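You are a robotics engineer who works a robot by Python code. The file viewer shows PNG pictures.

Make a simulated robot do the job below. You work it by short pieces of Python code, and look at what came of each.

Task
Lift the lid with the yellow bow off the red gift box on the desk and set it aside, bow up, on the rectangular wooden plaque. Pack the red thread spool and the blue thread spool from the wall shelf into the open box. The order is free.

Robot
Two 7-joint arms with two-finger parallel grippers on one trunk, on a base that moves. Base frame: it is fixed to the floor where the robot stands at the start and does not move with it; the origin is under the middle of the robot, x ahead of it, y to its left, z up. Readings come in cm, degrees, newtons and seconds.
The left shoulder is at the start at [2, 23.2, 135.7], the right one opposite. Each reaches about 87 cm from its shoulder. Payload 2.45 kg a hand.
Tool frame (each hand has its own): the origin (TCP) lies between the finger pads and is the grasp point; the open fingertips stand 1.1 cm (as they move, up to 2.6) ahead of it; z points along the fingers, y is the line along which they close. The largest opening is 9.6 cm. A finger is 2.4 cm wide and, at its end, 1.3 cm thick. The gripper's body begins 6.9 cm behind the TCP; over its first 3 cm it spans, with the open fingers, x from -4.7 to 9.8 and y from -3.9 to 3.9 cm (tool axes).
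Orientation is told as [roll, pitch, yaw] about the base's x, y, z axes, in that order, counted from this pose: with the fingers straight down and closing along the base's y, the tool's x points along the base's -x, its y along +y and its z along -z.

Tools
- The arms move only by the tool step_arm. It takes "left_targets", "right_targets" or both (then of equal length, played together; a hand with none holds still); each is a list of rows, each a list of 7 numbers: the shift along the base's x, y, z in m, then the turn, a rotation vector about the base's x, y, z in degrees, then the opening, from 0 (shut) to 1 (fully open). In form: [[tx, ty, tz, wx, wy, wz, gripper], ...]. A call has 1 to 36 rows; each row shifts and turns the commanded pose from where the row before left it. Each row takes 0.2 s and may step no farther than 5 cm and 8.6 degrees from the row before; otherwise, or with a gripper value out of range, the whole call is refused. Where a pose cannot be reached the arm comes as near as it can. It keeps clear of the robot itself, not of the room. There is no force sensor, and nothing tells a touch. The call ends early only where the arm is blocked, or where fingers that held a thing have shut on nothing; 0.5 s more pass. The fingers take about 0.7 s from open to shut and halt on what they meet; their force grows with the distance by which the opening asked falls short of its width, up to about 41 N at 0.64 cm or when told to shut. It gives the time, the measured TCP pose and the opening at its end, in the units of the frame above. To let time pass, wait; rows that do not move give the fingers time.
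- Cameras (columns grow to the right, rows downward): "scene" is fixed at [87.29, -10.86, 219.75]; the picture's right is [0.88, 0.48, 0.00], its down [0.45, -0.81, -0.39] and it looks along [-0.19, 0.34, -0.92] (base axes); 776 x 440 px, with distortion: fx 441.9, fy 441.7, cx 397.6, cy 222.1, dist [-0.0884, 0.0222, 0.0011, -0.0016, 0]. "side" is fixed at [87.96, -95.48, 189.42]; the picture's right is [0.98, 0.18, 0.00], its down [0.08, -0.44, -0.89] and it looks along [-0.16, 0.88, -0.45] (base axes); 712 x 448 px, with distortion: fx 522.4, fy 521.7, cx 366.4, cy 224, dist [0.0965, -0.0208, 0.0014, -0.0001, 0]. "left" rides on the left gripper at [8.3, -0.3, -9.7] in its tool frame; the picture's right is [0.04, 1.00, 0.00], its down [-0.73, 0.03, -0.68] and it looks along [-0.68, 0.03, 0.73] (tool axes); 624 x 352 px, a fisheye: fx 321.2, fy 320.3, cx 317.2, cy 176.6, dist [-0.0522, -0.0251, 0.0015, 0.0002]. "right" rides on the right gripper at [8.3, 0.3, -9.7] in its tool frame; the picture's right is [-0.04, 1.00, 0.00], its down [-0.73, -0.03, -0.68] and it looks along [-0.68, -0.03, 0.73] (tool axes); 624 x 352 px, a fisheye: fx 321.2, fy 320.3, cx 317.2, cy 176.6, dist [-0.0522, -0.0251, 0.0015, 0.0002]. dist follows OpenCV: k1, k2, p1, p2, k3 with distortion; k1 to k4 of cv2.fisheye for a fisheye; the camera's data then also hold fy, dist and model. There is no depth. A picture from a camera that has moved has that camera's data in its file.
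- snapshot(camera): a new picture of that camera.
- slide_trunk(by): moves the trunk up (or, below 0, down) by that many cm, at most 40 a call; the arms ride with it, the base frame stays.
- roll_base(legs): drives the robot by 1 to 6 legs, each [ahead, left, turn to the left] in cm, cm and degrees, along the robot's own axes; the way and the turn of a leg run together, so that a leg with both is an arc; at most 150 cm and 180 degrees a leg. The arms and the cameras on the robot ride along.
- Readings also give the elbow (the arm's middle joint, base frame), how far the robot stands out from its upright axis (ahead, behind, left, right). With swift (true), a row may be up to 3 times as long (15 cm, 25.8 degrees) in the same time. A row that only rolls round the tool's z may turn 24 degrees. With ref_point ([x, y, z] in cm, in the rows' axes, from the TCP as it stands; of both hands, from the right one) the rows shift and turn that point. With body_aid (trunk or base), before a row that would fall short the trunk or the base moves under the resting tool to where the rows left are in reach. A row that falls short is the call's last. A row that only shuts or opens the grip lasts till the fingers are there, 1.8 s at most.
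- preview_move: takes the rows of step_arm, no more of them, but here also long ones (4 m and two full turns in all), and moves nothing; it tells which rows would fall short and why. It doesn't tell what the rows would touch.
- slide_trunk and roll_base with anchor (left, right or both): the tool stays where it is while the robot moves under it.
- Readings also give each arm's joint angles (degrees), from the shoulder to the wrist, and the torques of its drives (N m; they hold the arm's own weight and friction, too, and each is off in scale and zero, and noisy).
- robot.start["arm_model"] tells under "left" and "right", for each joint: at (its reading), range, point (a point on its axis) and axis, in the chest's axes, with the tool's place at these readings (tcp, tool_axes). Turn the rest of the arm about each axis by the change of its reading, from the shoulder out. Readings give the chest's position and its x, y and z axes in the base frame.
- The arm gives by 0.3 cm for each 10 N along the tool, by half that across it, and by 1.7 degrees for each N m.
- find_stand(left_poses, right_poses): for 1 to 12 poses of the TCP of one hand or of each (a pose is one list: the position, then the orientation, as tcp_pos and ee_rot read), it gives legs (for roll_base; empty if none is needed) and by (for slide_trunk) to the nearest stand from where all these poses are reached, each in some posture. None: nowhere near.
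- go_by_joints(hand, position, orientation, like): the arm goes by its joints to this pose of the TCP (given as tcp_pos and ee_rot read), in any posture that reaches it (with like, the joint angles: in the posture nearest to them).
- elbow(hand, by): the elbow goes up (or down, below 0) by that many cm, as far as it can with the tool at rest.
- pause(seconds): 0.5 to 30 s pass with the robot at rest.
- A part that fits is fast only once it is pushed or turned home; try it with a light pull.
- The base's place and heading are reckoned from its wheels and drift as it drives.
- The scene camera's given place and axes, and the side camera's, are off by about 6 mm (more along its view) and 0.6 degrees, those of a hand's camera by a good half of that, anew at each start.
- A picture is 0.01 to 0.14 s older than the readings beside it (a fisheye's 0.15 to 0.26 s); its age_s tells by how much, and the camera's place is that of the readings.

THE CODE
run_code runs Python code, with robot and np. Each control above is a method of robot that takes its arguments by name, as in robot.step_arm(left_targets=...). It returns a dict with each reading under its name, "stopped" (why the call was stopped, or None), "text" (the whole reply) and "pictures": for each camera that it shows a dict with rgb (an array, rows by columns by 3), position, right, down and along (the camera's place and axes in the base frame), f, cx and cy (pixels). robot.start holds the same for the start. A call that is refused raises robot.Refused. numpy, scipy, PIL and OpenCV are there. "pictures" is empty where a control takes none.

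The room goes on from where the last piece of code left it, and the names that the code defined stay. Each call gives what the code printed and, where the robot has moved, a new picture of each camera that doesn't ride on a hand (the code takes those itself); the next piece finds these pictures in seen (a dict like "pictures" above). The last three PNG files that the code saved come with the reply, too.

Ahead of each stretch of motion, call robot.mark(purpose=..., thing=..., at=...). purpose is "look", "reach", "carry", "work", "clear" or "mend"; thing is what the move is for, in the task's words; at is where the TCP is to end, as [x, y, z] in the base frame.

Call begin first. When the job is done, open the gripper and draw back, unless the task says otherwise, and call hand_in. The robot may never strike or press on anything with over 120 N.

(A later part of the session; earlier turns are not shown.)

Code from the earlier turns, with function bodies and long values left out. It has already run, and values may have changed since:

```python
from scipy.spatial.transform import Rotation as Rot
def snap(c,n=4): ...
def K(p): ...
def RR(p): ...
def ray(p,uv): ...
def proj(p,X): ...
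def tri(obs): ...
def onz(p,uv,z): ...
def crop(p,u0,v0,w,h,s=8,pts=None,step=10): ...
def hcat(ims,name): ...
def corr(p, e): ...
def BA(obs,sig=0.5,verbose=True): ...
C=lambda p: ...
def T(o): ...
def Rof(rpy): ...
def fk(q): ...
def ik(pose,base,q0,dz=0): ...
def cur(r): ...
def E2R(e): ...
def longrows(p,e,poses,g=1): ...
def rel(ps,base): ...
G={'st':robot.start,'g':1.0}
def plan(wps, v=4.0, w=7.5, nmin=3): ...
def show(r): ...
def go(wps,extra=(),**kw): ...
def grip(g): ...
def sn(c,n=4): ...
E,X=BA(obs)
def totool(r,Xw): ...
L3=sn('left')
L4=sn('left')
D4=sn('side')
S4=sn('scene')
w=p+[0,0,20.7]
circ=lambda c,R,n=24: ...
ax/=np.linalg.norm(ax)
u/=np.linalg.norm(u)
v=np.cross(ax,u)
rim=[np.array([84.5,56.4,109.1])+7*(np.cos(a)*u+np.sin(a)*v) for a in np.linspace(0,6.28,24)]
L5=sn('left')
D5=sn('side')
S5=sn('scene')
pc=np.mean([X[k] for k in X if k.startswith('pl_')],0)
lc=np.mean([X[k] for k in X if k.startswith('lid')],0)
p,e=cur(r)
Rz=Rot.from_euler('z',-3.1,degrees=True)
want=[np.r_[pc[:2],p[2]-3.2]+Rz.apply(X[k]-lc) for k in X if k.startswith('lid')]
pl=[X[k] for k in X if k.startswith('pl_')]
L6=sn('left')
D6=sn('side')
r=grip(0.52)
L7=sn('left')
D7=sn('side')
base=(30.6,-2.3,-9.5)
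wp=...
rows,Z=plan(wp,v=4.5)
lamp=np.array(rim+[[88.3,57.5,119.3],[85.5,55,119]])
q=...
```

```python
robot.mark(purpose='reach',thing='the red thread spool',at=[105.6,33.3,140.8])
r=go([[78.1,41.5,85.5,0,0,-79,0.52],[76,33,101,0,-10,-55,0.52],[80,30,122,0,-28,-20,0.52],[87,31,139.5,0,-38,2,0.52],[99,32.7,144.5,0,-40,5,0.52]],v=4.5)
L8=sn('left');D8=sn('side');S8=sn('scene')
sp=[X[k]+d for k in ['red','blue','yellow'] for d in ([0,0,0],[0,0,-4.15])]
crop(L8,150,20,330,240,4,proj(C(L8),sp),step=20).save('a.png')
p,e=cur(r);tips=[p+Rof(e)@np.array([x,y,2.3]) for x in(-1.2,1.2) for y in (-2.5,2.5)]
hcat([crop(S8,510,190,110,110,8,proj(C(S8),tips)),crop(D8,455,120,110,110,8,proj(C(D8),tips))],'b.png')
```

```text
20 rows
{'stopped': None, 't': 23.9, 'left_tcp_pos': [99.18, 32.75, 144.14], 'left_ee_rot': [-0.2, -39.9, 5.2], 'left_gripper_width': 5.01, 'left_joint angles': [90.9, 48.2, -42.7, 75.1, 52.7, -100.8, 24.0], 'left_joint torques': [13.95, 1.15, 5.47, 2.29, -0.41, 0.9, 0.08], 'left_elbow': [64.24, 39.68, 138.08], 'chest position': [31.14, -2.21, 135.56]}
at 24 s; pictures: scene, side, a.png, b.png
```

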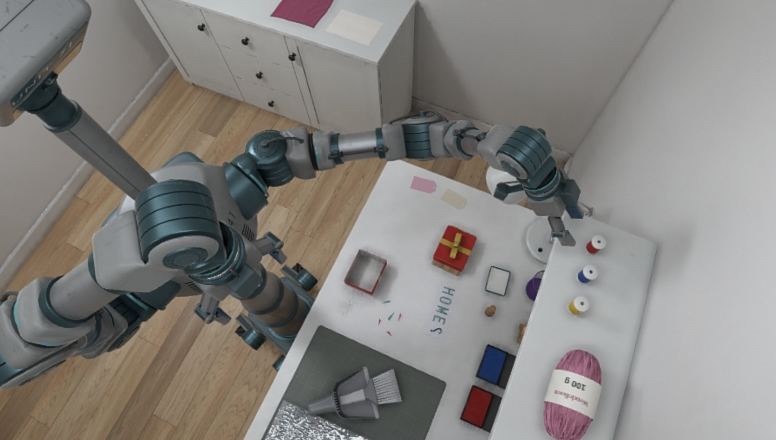

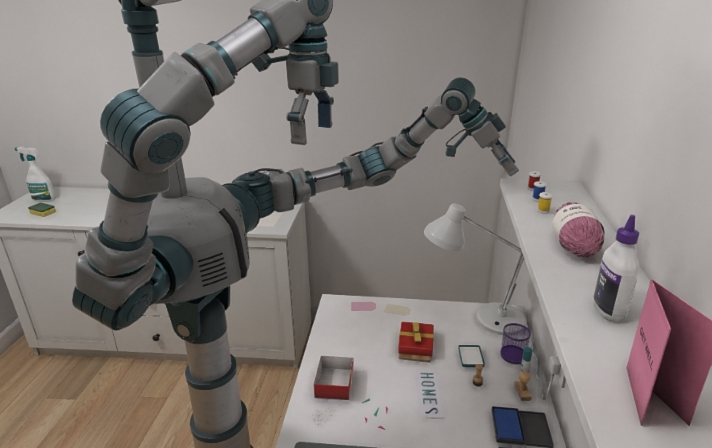

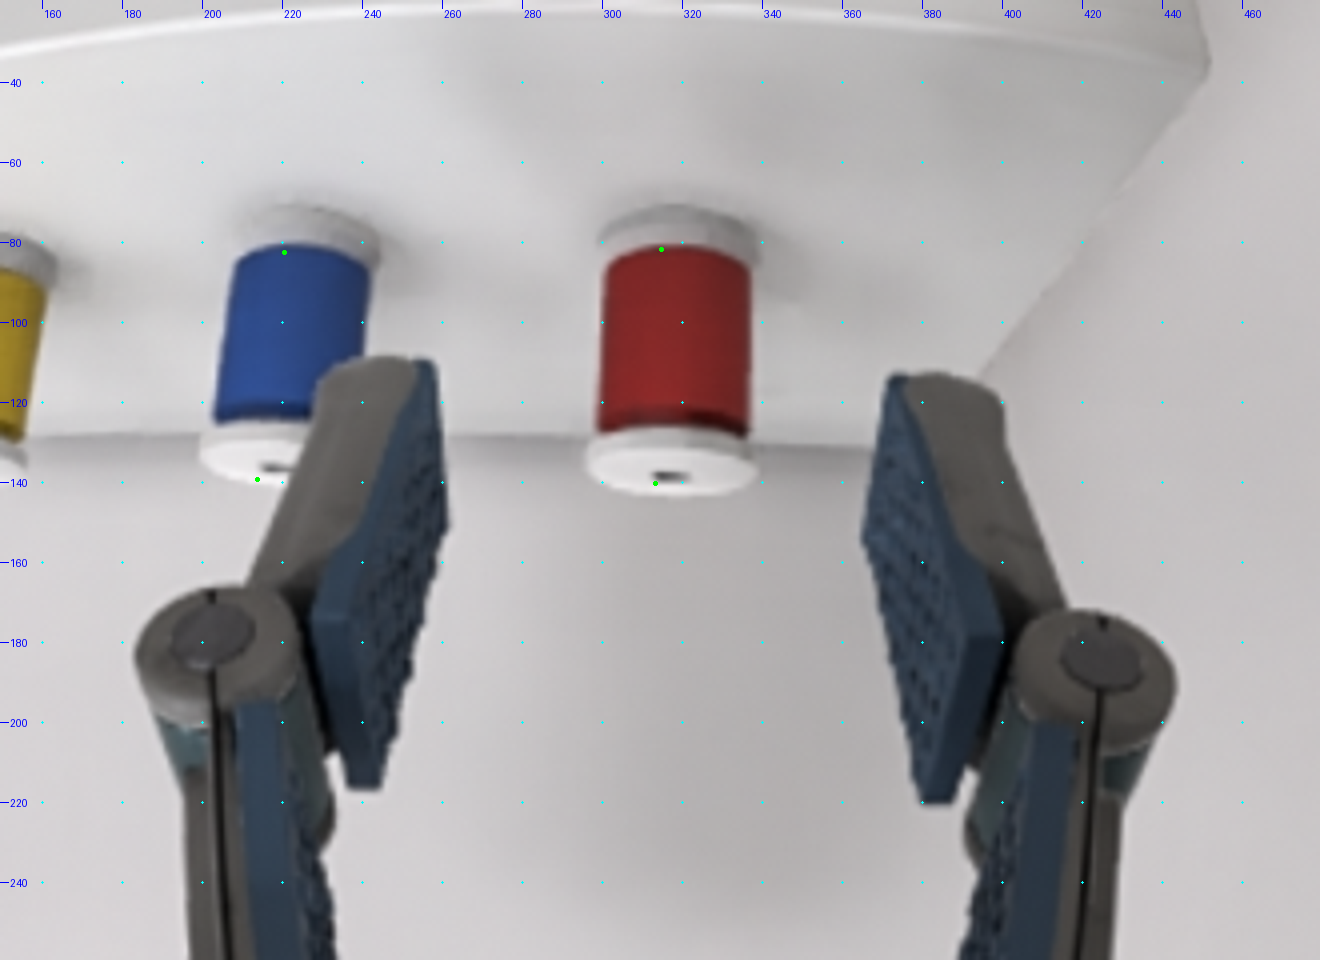

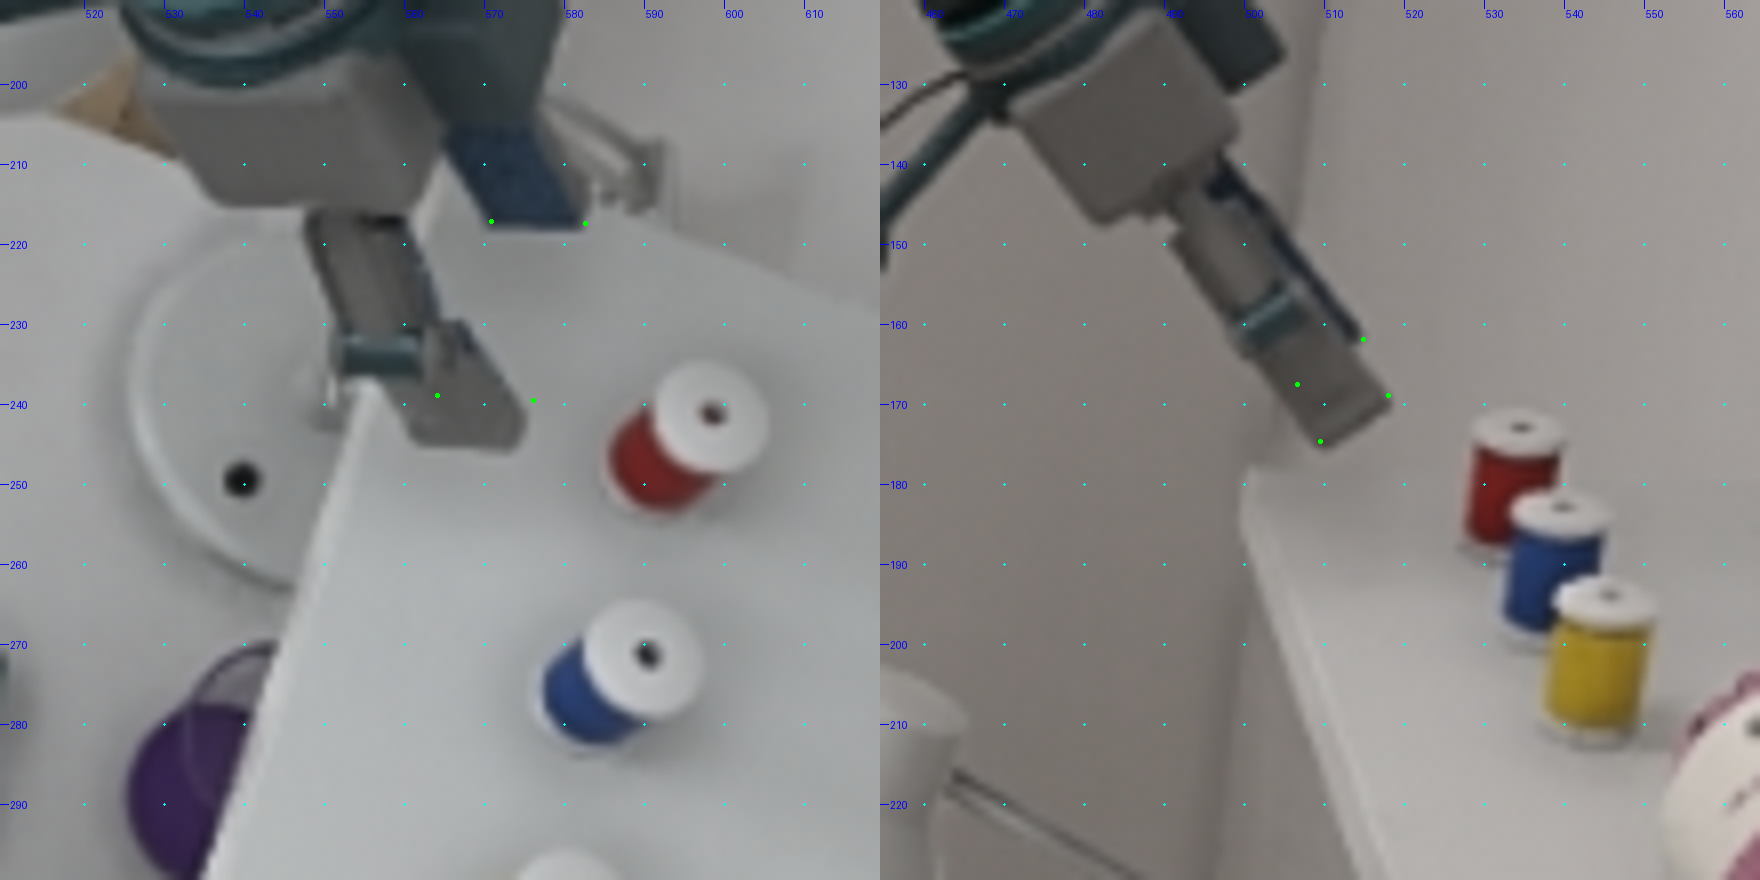

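```python
c8=C(L8)
def onx(p,uv,x):
    o,d=ray(p,uv);return (o+d*(x-o[0])/d[0]).round(2)
print(onx(c8,(317,138.3),106.25),onx(c8,(218,136.3),106.85),onx(c8,(295.7,137),106.25),onx(c8,(339,138),106.25),onx(c8,(319,70.3),104.9))
G['cmd']=np.r_[cur(r)]
robot.mark(purpose='reach',thing='the red thread spool',at=[105.6,33.55,140.7])
r=go([[105.6,33.55,140.7,0,-40,5,0.52]],v=2.0)
L9=sn('left');D9=sn('side');S9=sn('scene')
hcat([crop(L9,150,20,330,260,3,step=20),crop(S9,550,205,80,90,6),crop(D9,490,135,70,90,6)],'a.png')
```

```text
[106.25  33.54 141.12] [106.85  26.97 141.09] [106.25  32.16 141.1 ] [106.25  34.98 141.02] [104.9   33.41 136.86]
6 rows
{'stopped': None, 't': 26.0, 'left_tcp_pos': [105.3, 33.44, 140.86], 'left_ee_rot': [0.0, -40.0, 4.9], 'left_gripper_width': 5.01, 'left_joint angles': [91.3, 42.2, -44.5, 59.1, 48.6, -90.7, 16.8], 'left_joint torques': [15.33, 1.32, 4.95, 3.53, -0.21, 0.77, 0.1], 'left_elbow': [66.07, 36.54, 138.4], 'chest position': [31.16, -2.21, 135.56]}
at 26 s; pictures: scene, side, a.png
```

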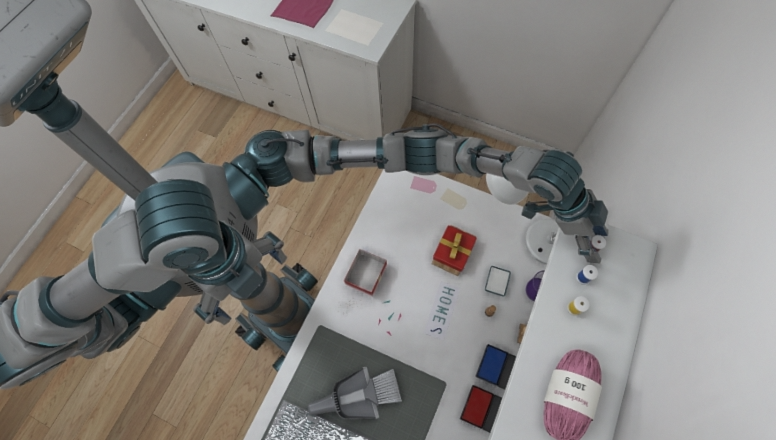

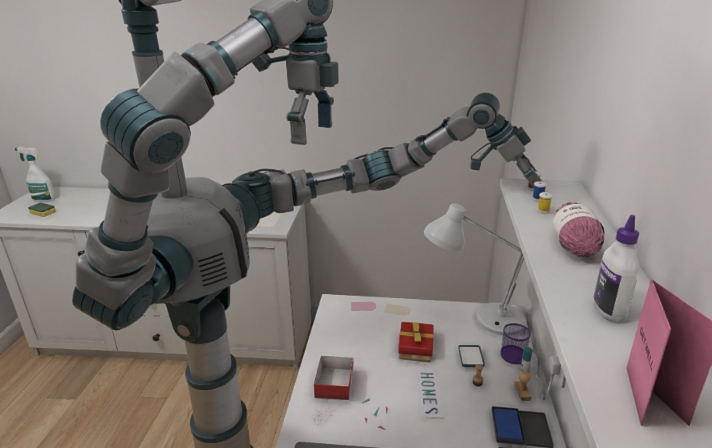

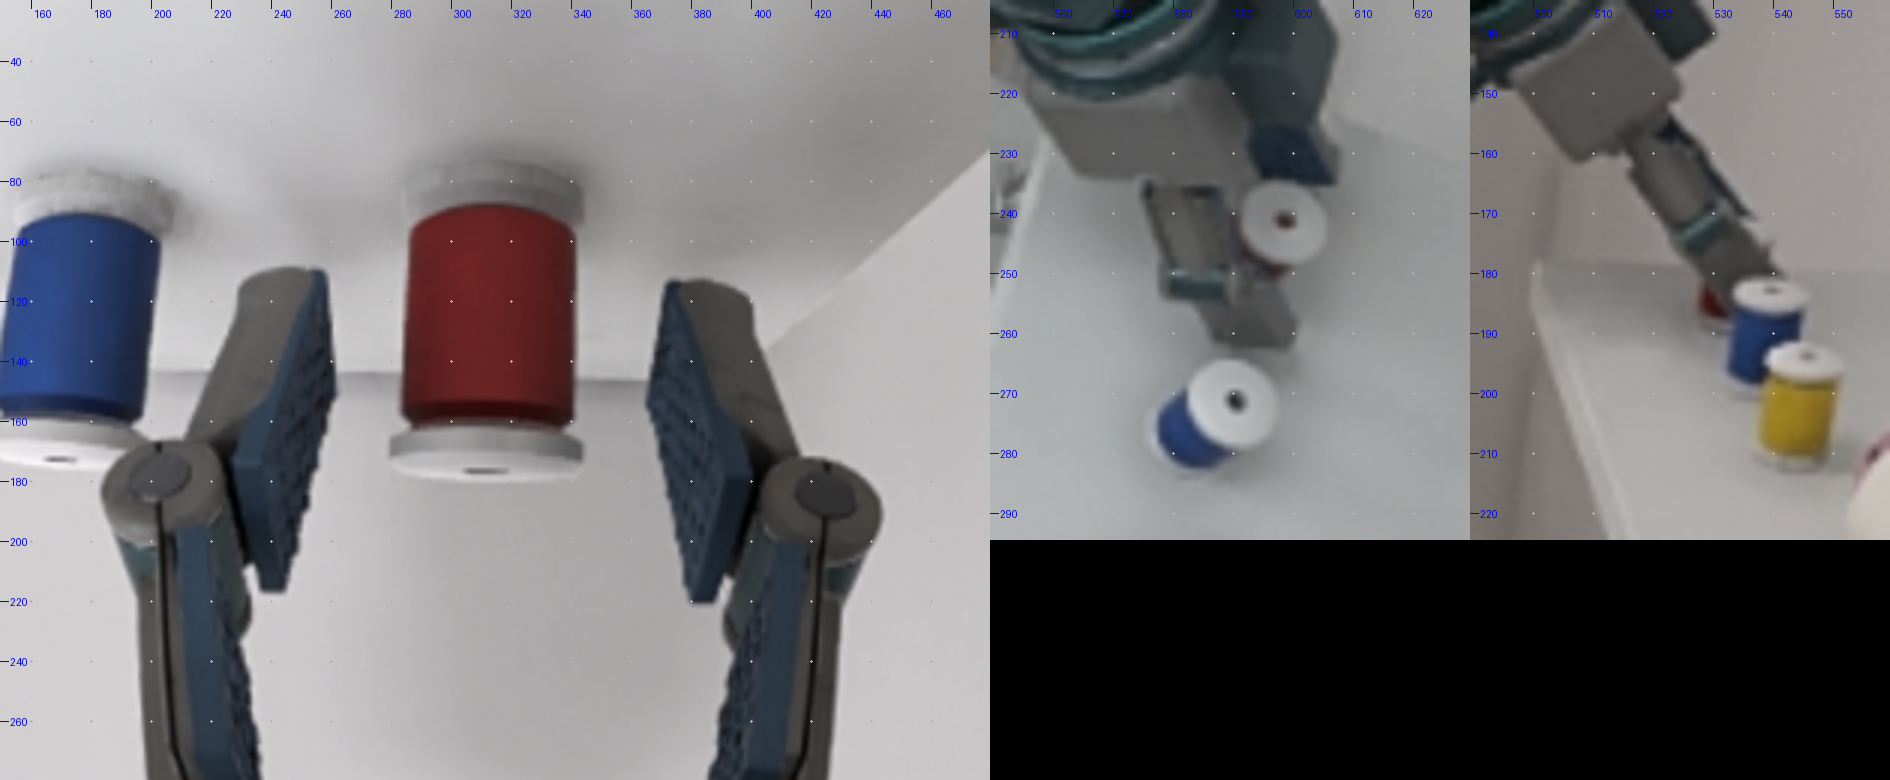

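```python
r=robot.step_arm(left_targets=[[0.0035,0.0003,0,0,0,0,0.42],[0,0,0,0,0,0,0.22]]);G['st']=r;G['g']=0.22;show(r)
G['cmd']=np.r_[cur(r)];grasp_red=G['cmd'].copy()
L10=sn('left');D10=sn('side');S10=sn('scene')
hcat([crop(L10,150,20,330,260,3,step=20),crop(S10,550,205,80,90,6)],'a.png')
hcat([crop(S10,335,240,62,62,12),crop(D10,303,345,62,62,12)],'b.png')
```

```text
{'stopped': None, 't': 27.1, 'left_tcp_pos': [105.7, 33.56, 140.99], 'left_ee_rot': [0.2, -40.4, 4.7], 'left_gripper_width': 2.67, 'left_joint angles': [91.6, 41.7, -44.7, 58.2, 48.2, -90.2, 16.4], 'left_joint torques': [15.46, 0.98, 4.72, 3.01, -0.21, 0.75, 0.06], 'left_elbow': [66.36, 36.59, 138.31], 'chest position': [31.14, -2.22, 135.56]}
at 27 s; pictures: scene, side, a.png, b.png
```

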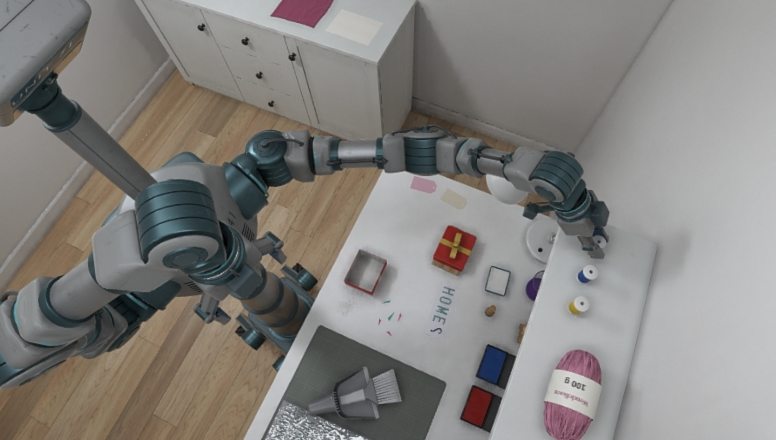

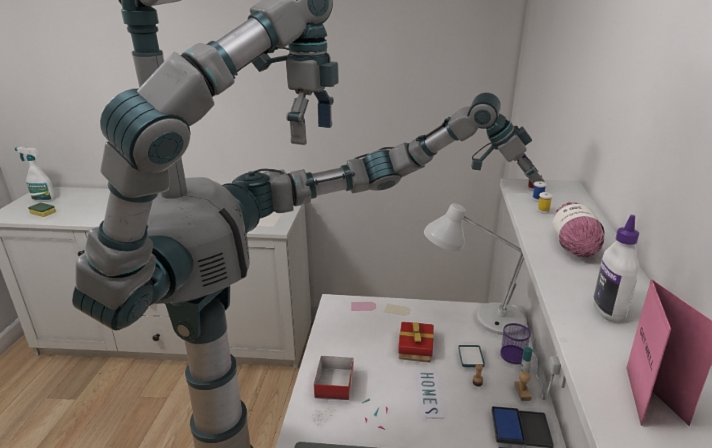

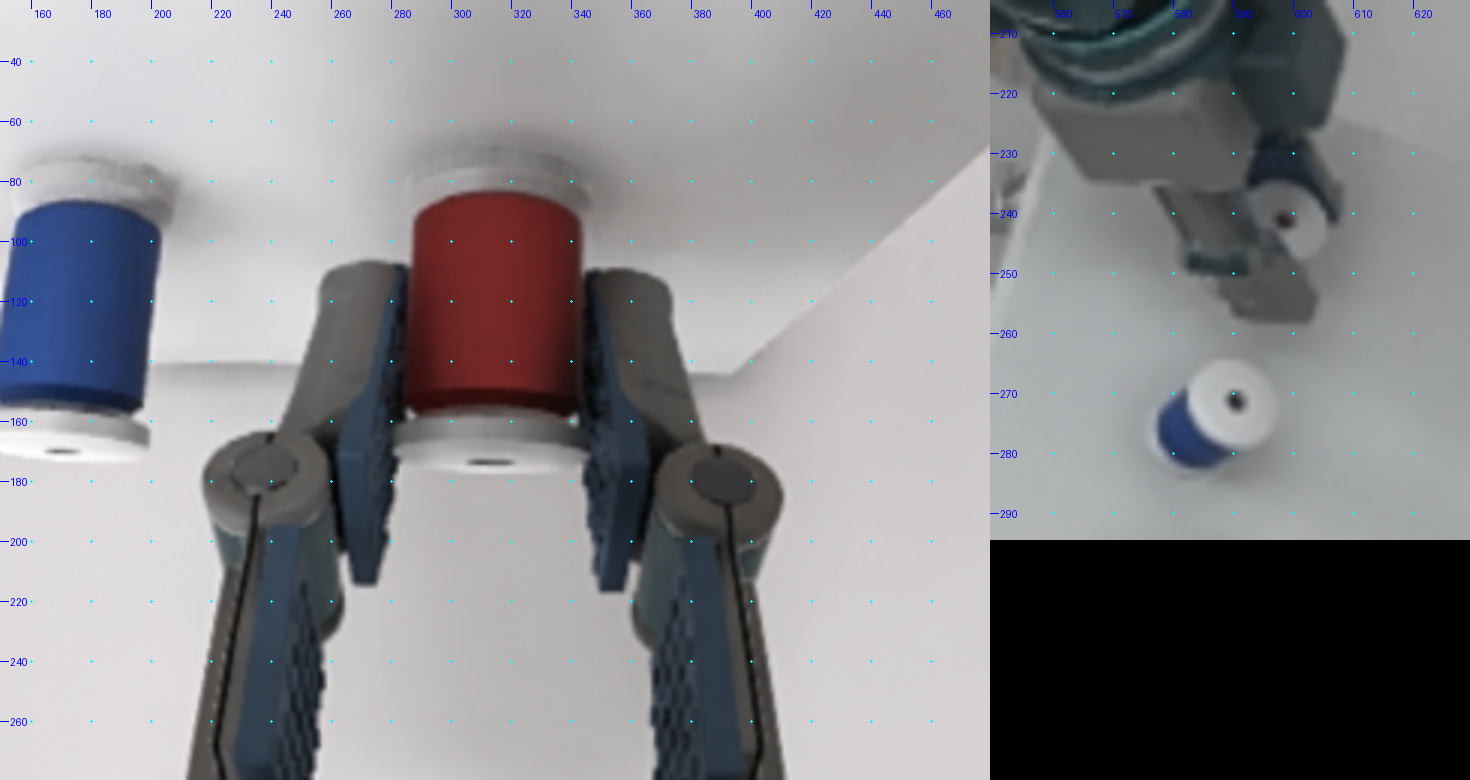

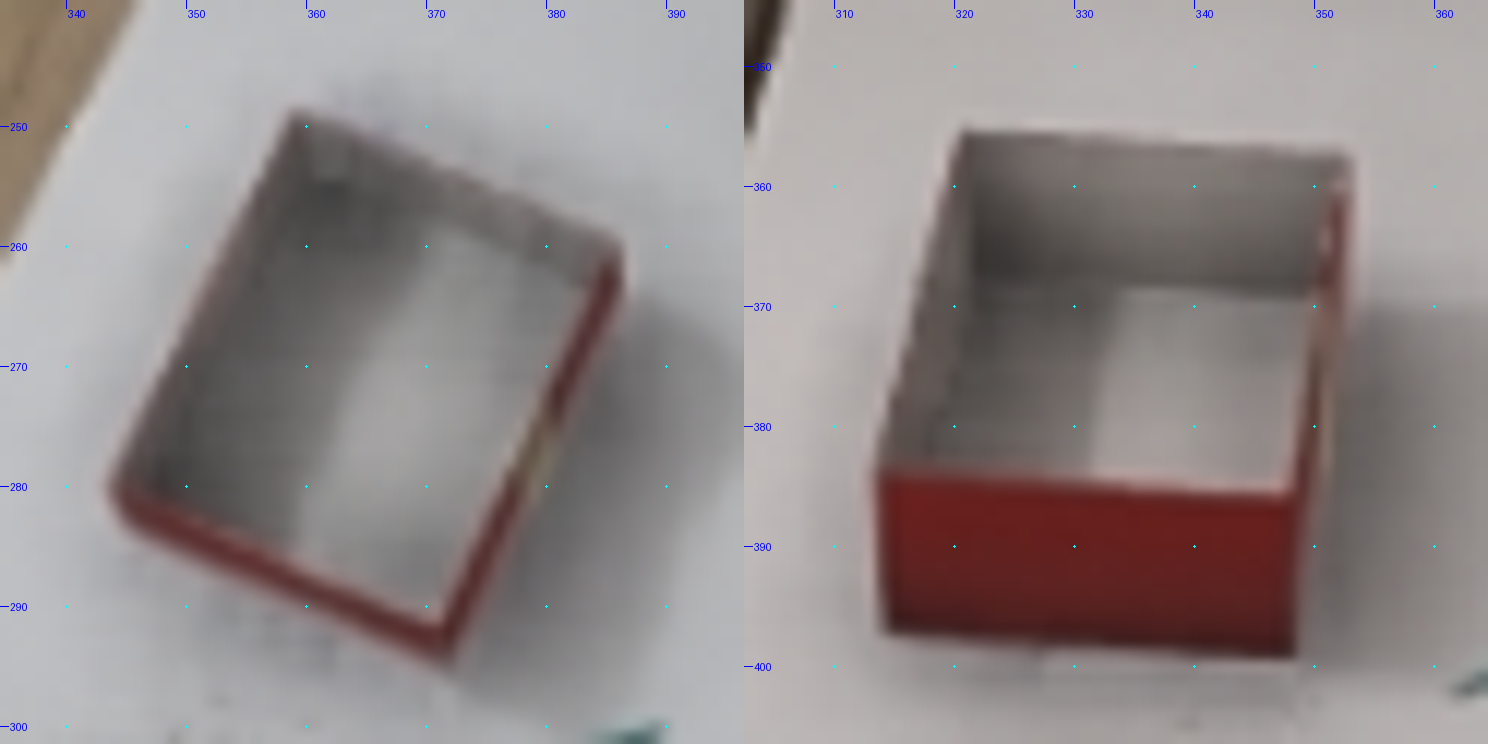

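```python
bx=[T([(S10,a),(D10,b)]) for a,b in [((359,248.3),(320.3,355.2)),((386.2,259.4),(353.3,357.3)),((371.2,292),(348.6,385.9)),((343.3,279.5),(313.3,383.6))]];print(bx)
BX=np.array([b[0] for b in bx]);print(BX.mean(0))
robot.mark(purpose='carry',thing='the red thread spool',at=[56.15,18.9,79.2])
g=0.22
r=go([[104,33.4,144,0,-40.4,4.7,g],[93,32,142.5,0,-40.4,0,g],[79,28,123,0,-40.4,-30,g],[62,21,98,0,-40.4,-70,g],[56.15,18.9,86.5,0,-40.4,-84.7,g]],v=4.5)
L11=sn('left');D11=sn('side');S11=sn('scene')
crop(L11,110,0,410,280,3,proj(C(L11),BX),step=20).save('a.png')
hcat([crop(S11,325,215,80,90,9,proj(C(S11),cur(r)[0])),crop(D11,295,320,80,90,9,proj(C(D11),cur(r)[0]))],'b.png')
```

```text
[(array([50.12, 26.08, 80.09]), [0.07, 0.07]), (array([60.18, 27.15, 79.93]), [0.06, 0.06]), (array([61.41, 15.12, 80.06]), [0.01, 0.01]), (array([51.23, 14.3 , 79.97]), [0.03, 0.03])]
[55.735  20.6625 80.0125]
21 rows
{'stopped': None, 't': 32.5, 'left_tcp_pos': [56.31, 18.81, 86.48], 'left_ee_rot': [0.0, -40.2, -84.6], 'left_gripper_width': 2.67, 'left_joint angles': [17.6, 76.6, -80.1, 117.2, 84.4, -13.1, -57.5], 'left_joint torques': [4.23, 9.64, 3.75, 3.91, 0.04, 0.47, 0.14], 'left_elbow': [45.44, 51.85, 125.58], 'chest position': [30.93, -2.27, 135.47]}
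at 33 s; pictures: scene, side, a.png, b.png
```

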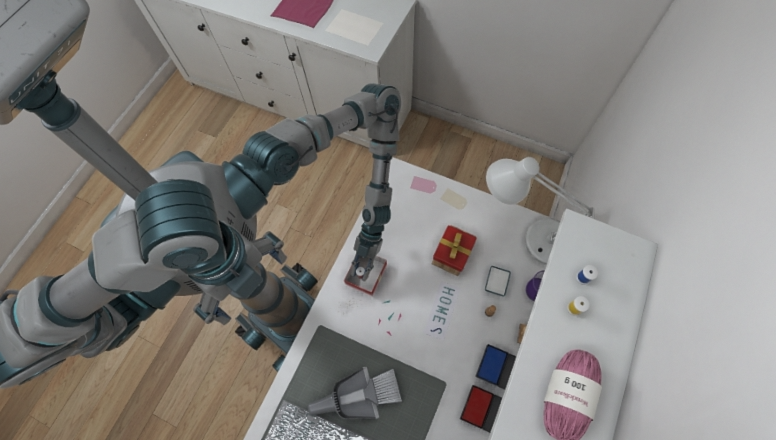

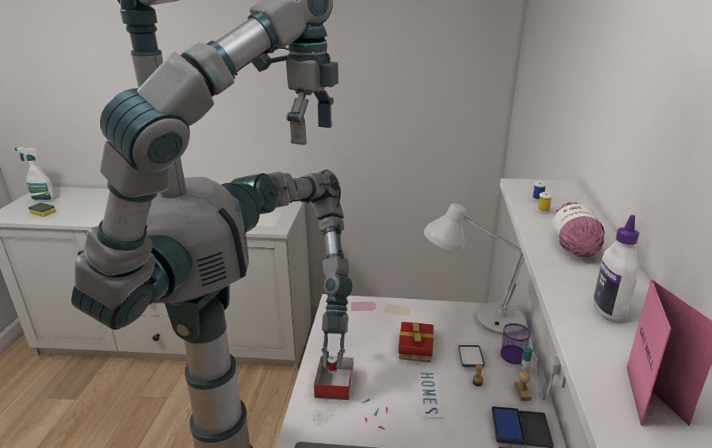

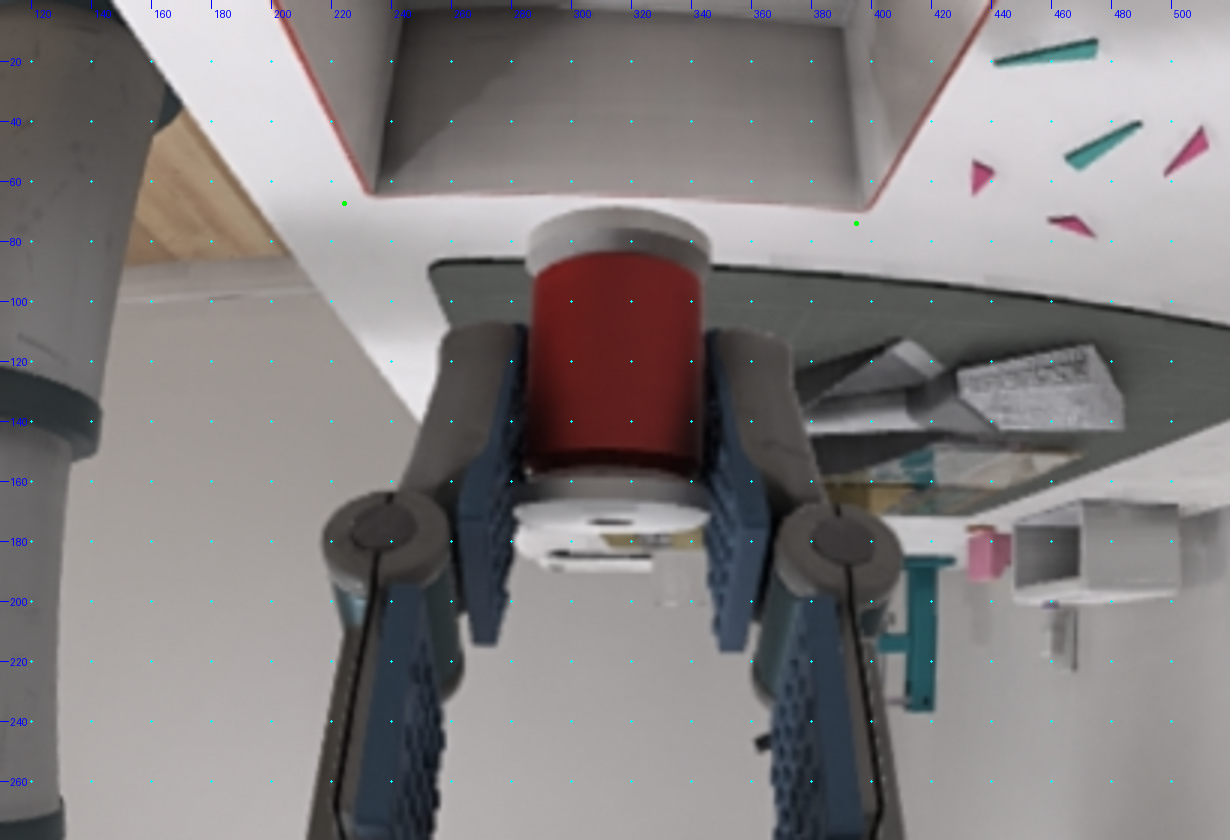

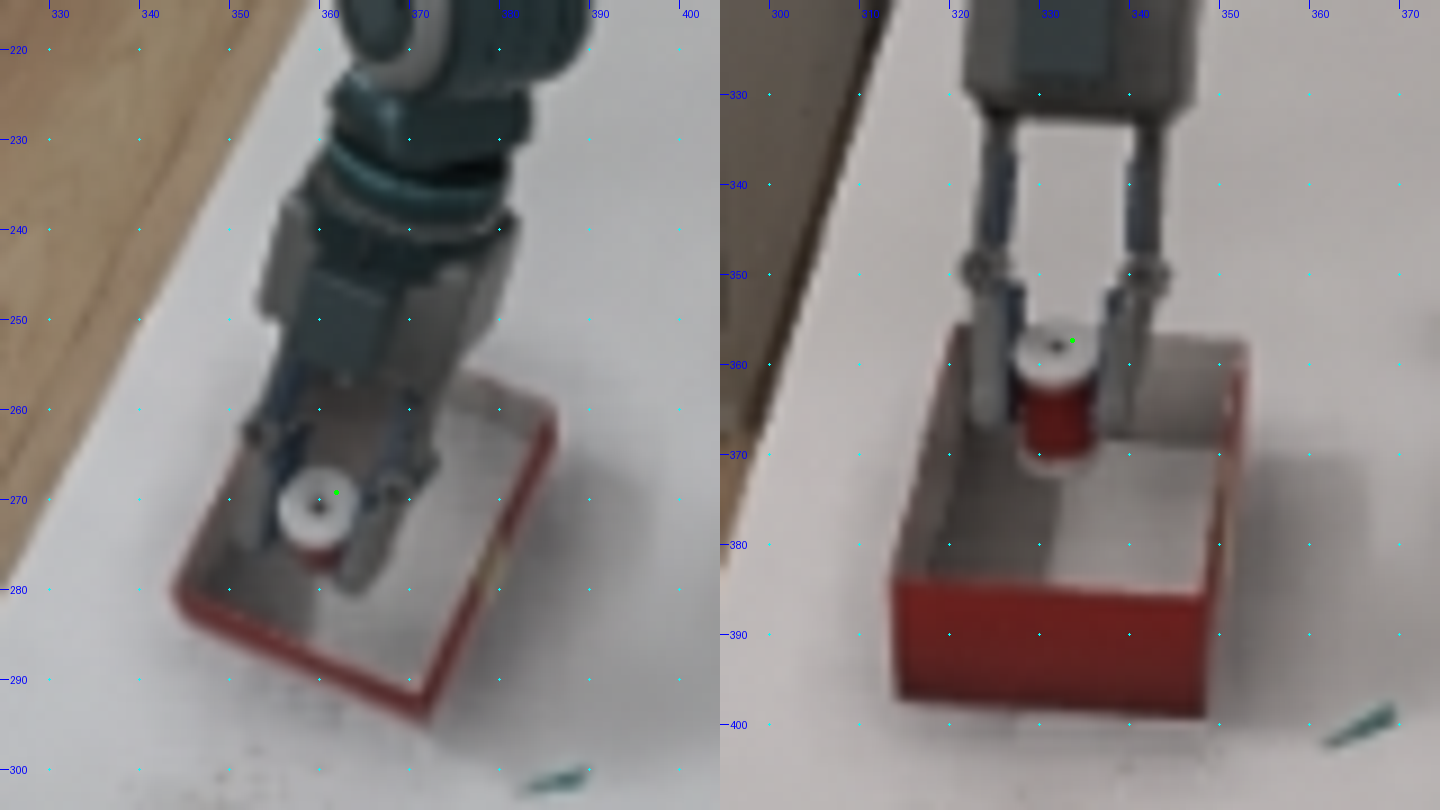

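```python
print(T([(S11,(360,270.8)),(D11,(331.9,358))]))
robot.mark(purpose='carry',thing='the red thread spool',at=[56.35,18.8,79.25])
r=go([[56.3,18.8,79.25,0,-40.4,-84.7,g]],v=1.8)
L12=sn('left');D12=sn('side');S12=sn('scene')
hcat([crop(L11,210,40,200,200,3,step=20),crop(L12,110,0,410,280,3,step=20)],'a.png')
hcat([crop(S12,325,215,80,90,9),crop(D12,295,320,80,90,9)],'b.png')
```

```text
(array([56.07, 17.99, 86.88]), [0.07, 0.07])
6 rows
{'stopped': None, 't': 34.2, 'left_tcp_pos': [56.44, 18.69, 79.6], 'left_ee_rot': [0.0, -40.2, -84.5], 'left_gripper_width': 2.67, 'left_joint angles': [12.0, 67.1, -77.0, 103.2, 102.6, -12.5, -80.4], 'left_joint torques': [4.28, 9.82, 3.4, 4.06, 0.1, 0.28, 0.07], 'left_elbow': [45.48, 49.89, 119.93], 'chest position': [30.93, -2.27, 135.47]}
at 34 s; pictures: scene, side, a.png, b.png
```

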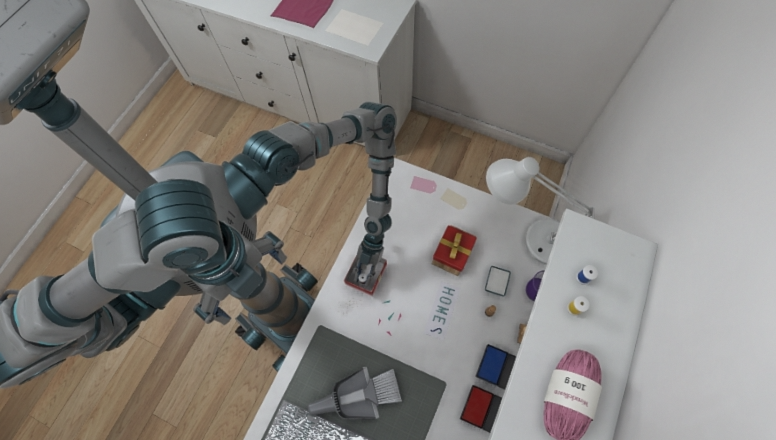

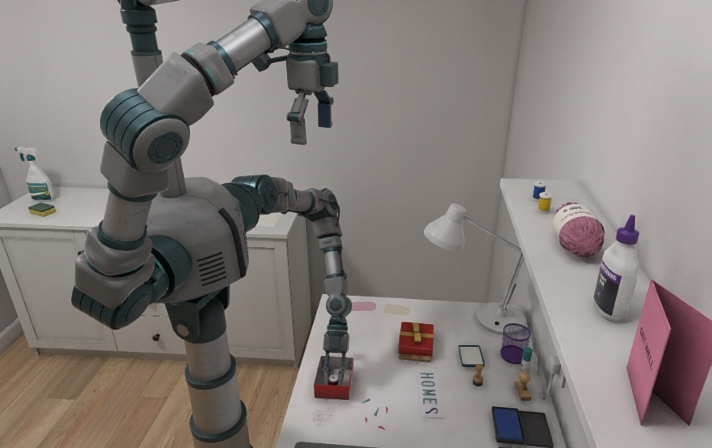

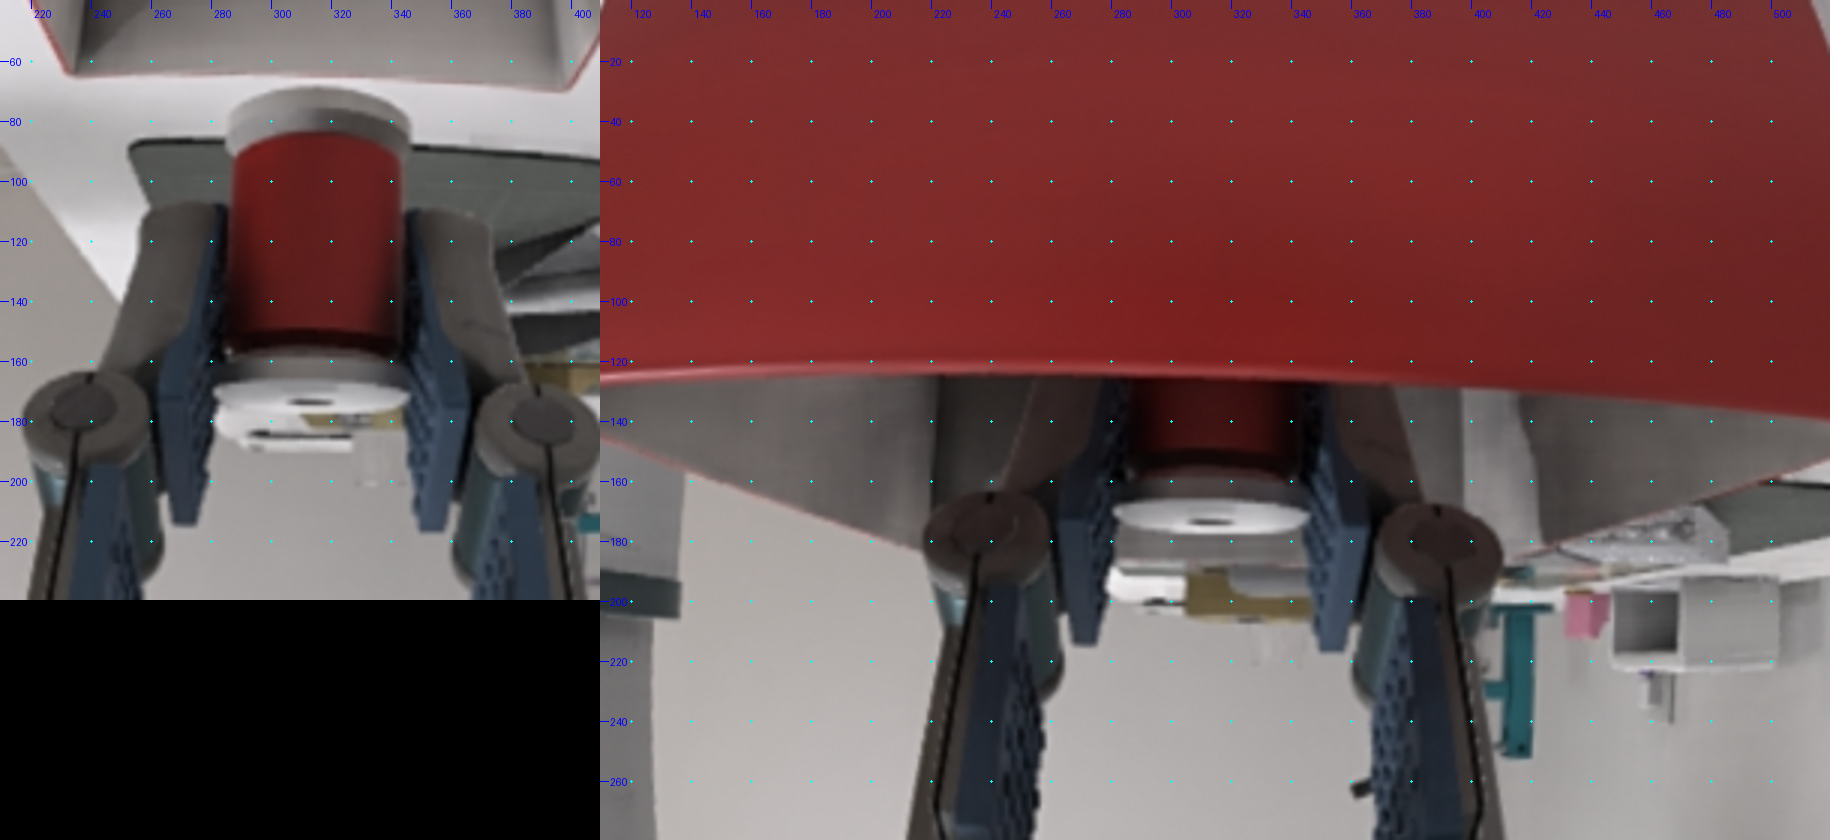

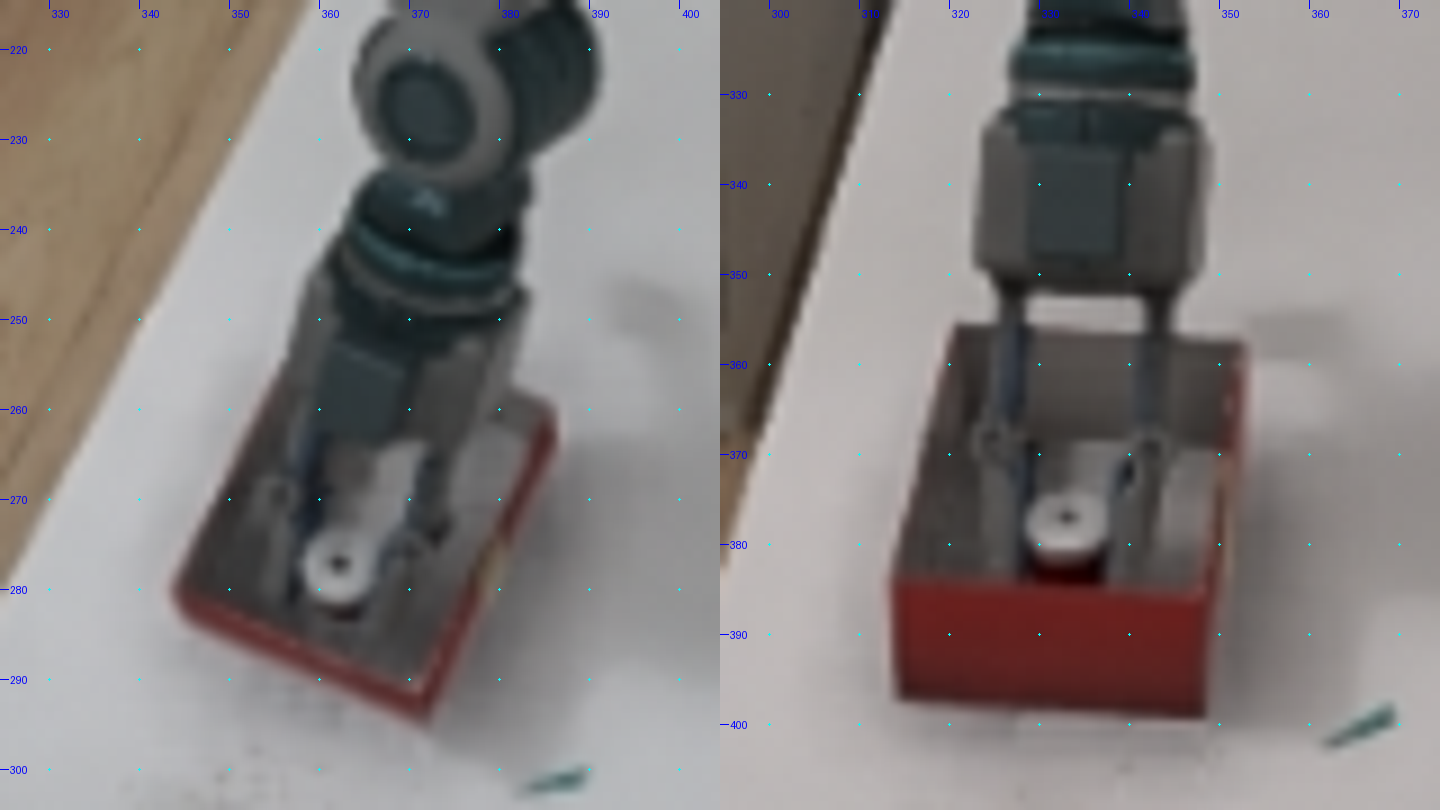

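```python
print(T([(S12,(362.2,277.1)),(D12,(333,376.9))]))
robot.mark(purpose='carry',thing='the red thread spool',at=[56.4,18.7,79.1])
r=robot.step_arm(left_targets=[[0,0,-0.0035,0,0,0,g],[0,0,-0.002,0,0,0,g]]);show(r);G['cmd'][2]-=0.55
L13=sn('left')
robot.mark(purpose='clear',thing='the red thread spool',at=[56.3,19.5,86])
r=grip(0.48)
L14=sn('left');D14=sn('side');S14=sn('scene')
hcat([crop(L13,190,80,250,200,3,step=20),crop(L14,190,80,250,200,3,step=20)],'a.png')
hcat([crop(S14,325,215,80,90,9),crop(D14,295,320,80,90,9)],'b.png')
```

```text
(array([56.16, 18.05, 79.81]), [0.07, 0.07])
{'stopped': None, 't': 35.0, 'left_tcp_pos': [56.43, 18.56, 79.24], 'left_ee_rot': [0.1, -40.6, -84.5], 'left_gripper_width': 2.67, 'left_joint angles': [11.0, 66.7, -75.7, 102.5, 104.6, -13.0, -82.9], 'left_joint torques': [2.6, 9.49, 2.55, -0.3, -0.23, 0.17, 0.0], 'left_elbow': [45.08, 49.4, 120.04], 'chest position': [30.69, -2.43, 135.51]}
{'stopped': None, 't': 35.5, 'left_tcp_pos': [56.5, 18.74, 78.65], 'left_ee_rot': [-0.1, -40.6, -84.6], 'left_gripper_width': 4.57, 'left_joint angles': [10.2, 66.0, -74.9, 101.5, 105.9, -13.3, -84.7], 'left_joint torques': [4.43, 9.44, 3.48, 3.72, 0.11, 0.23, 0.13], 'left_elbow': [45.14, 49.18, 119.61], 'chest position': [30.96, -2.12, 135.49]}
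at 36 s; pictures: scene, side, a.png, b.png
```

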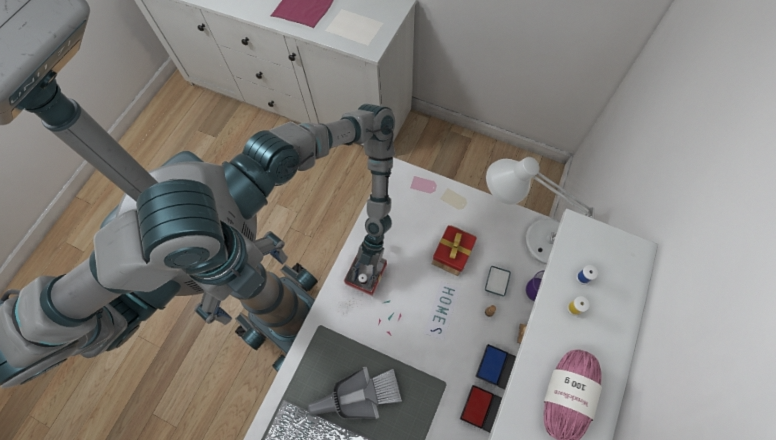

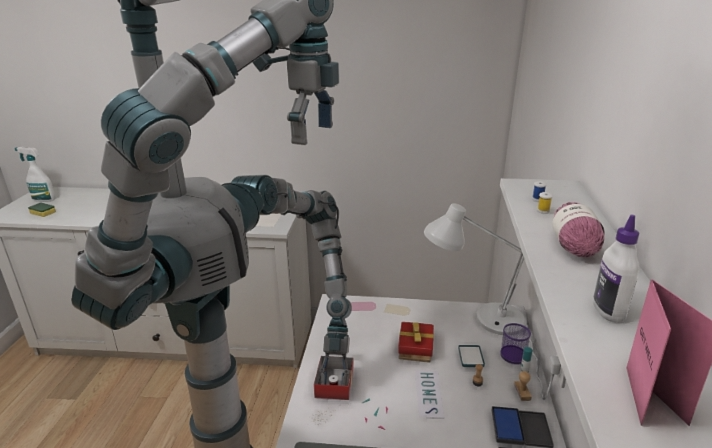

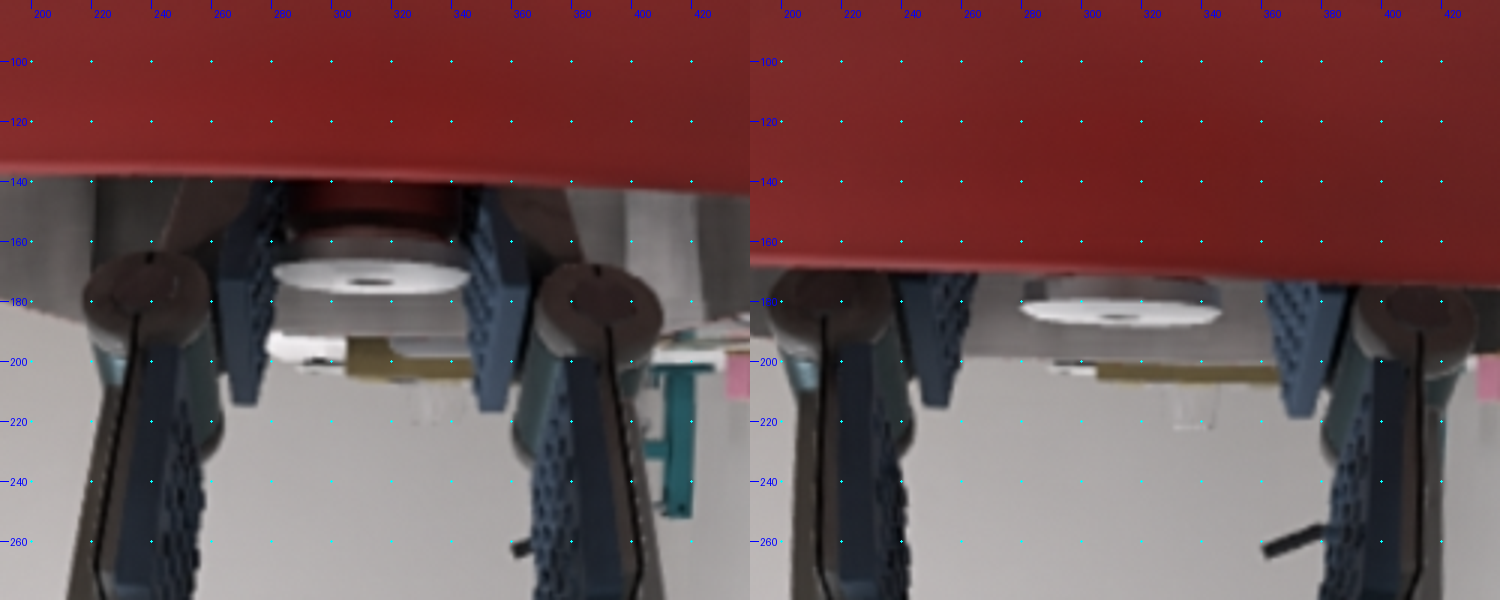

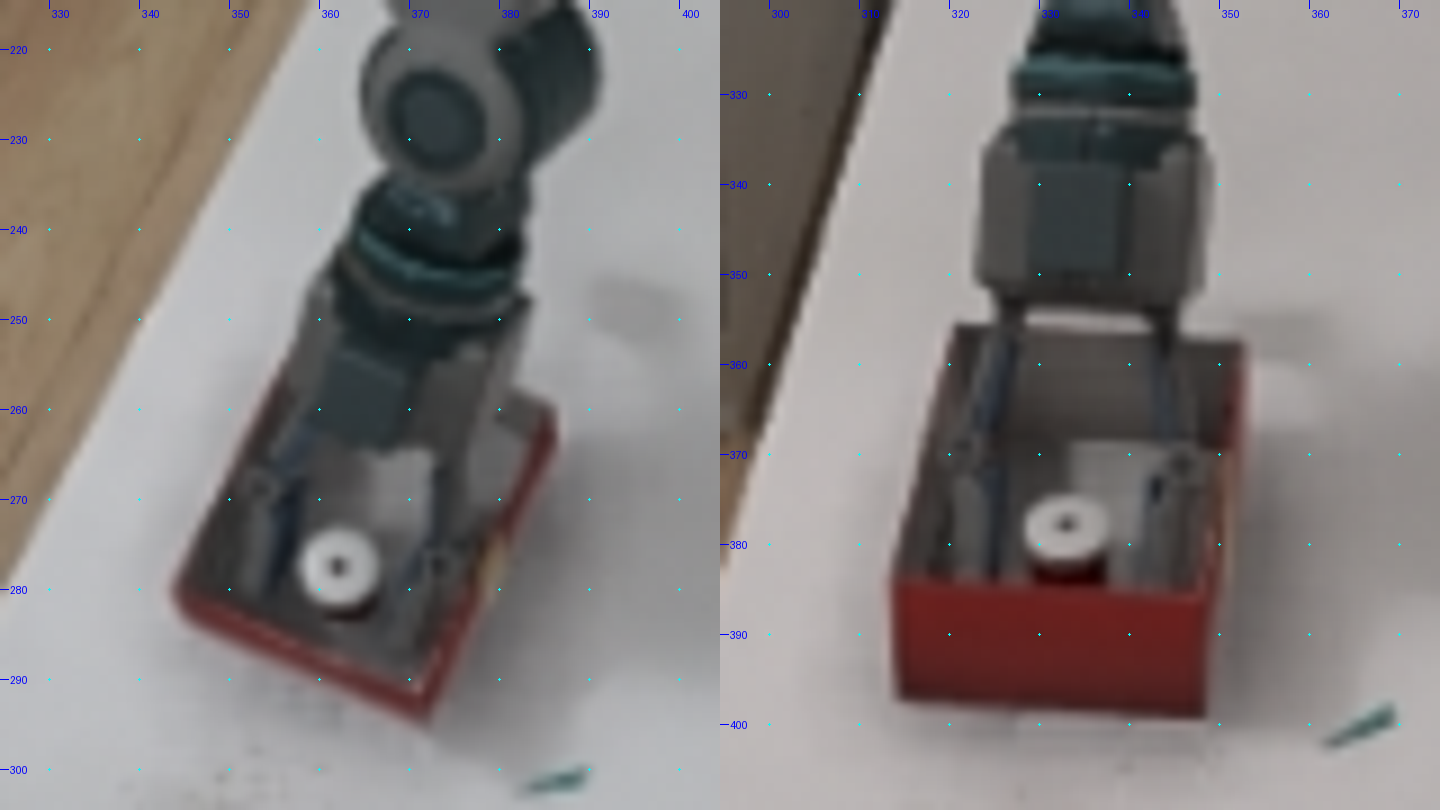

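```python
G['cmd']=np.r_[cur(r)]
robot.mark(purpose='reach',thing='the blue thread spool',at=[106.3,27.0,140.9])
r=go([[56.5,19.3,85,0,-40.4,-84.6,0.48],[62,21,99,0,-40,-69,0.5],[77,24,123,0,-40,-29,0.52],[89,25.5,140.5,0,-40,0,0.52],[100.5,26.5,144,0,-40,5,0.52]],v=4.5)
L15=sn('left');D15=sn('side');S15=sn('scene')
crop(L15,150,20,330,240,4,proj(C(L15),[[106.85,26.97,141.1],[106.85,26.97,136.95]]),step=20).save('a.png')
hcat([crop(S15,335,240,62,62,10),crop(D15,303,345,62,62,10)],'b.png')
```

```text
21 rows
{'stopped': None, 't': 40.3, 'left_tcp_pos': [100.55, 26.6, 144.12], 'left_ee_rot': [-0.1, -39.4, 4.9], 'left_gripper_width': 4.9, 'left_joint angles': [93.4, 42.0, -47.3, 73.2, 51.7, -100.6, 29.1], 'left_joint torques': [14.36, 0.78, 5.12, 2.07, -0.42, 0.79, 0.16], 'left_elbow': [66.15, 36.54, 138.99], 'chest position': [31.15, -2.22, 135.37]}
at 40 s; pictures: scene, side, a.png, b.png
```

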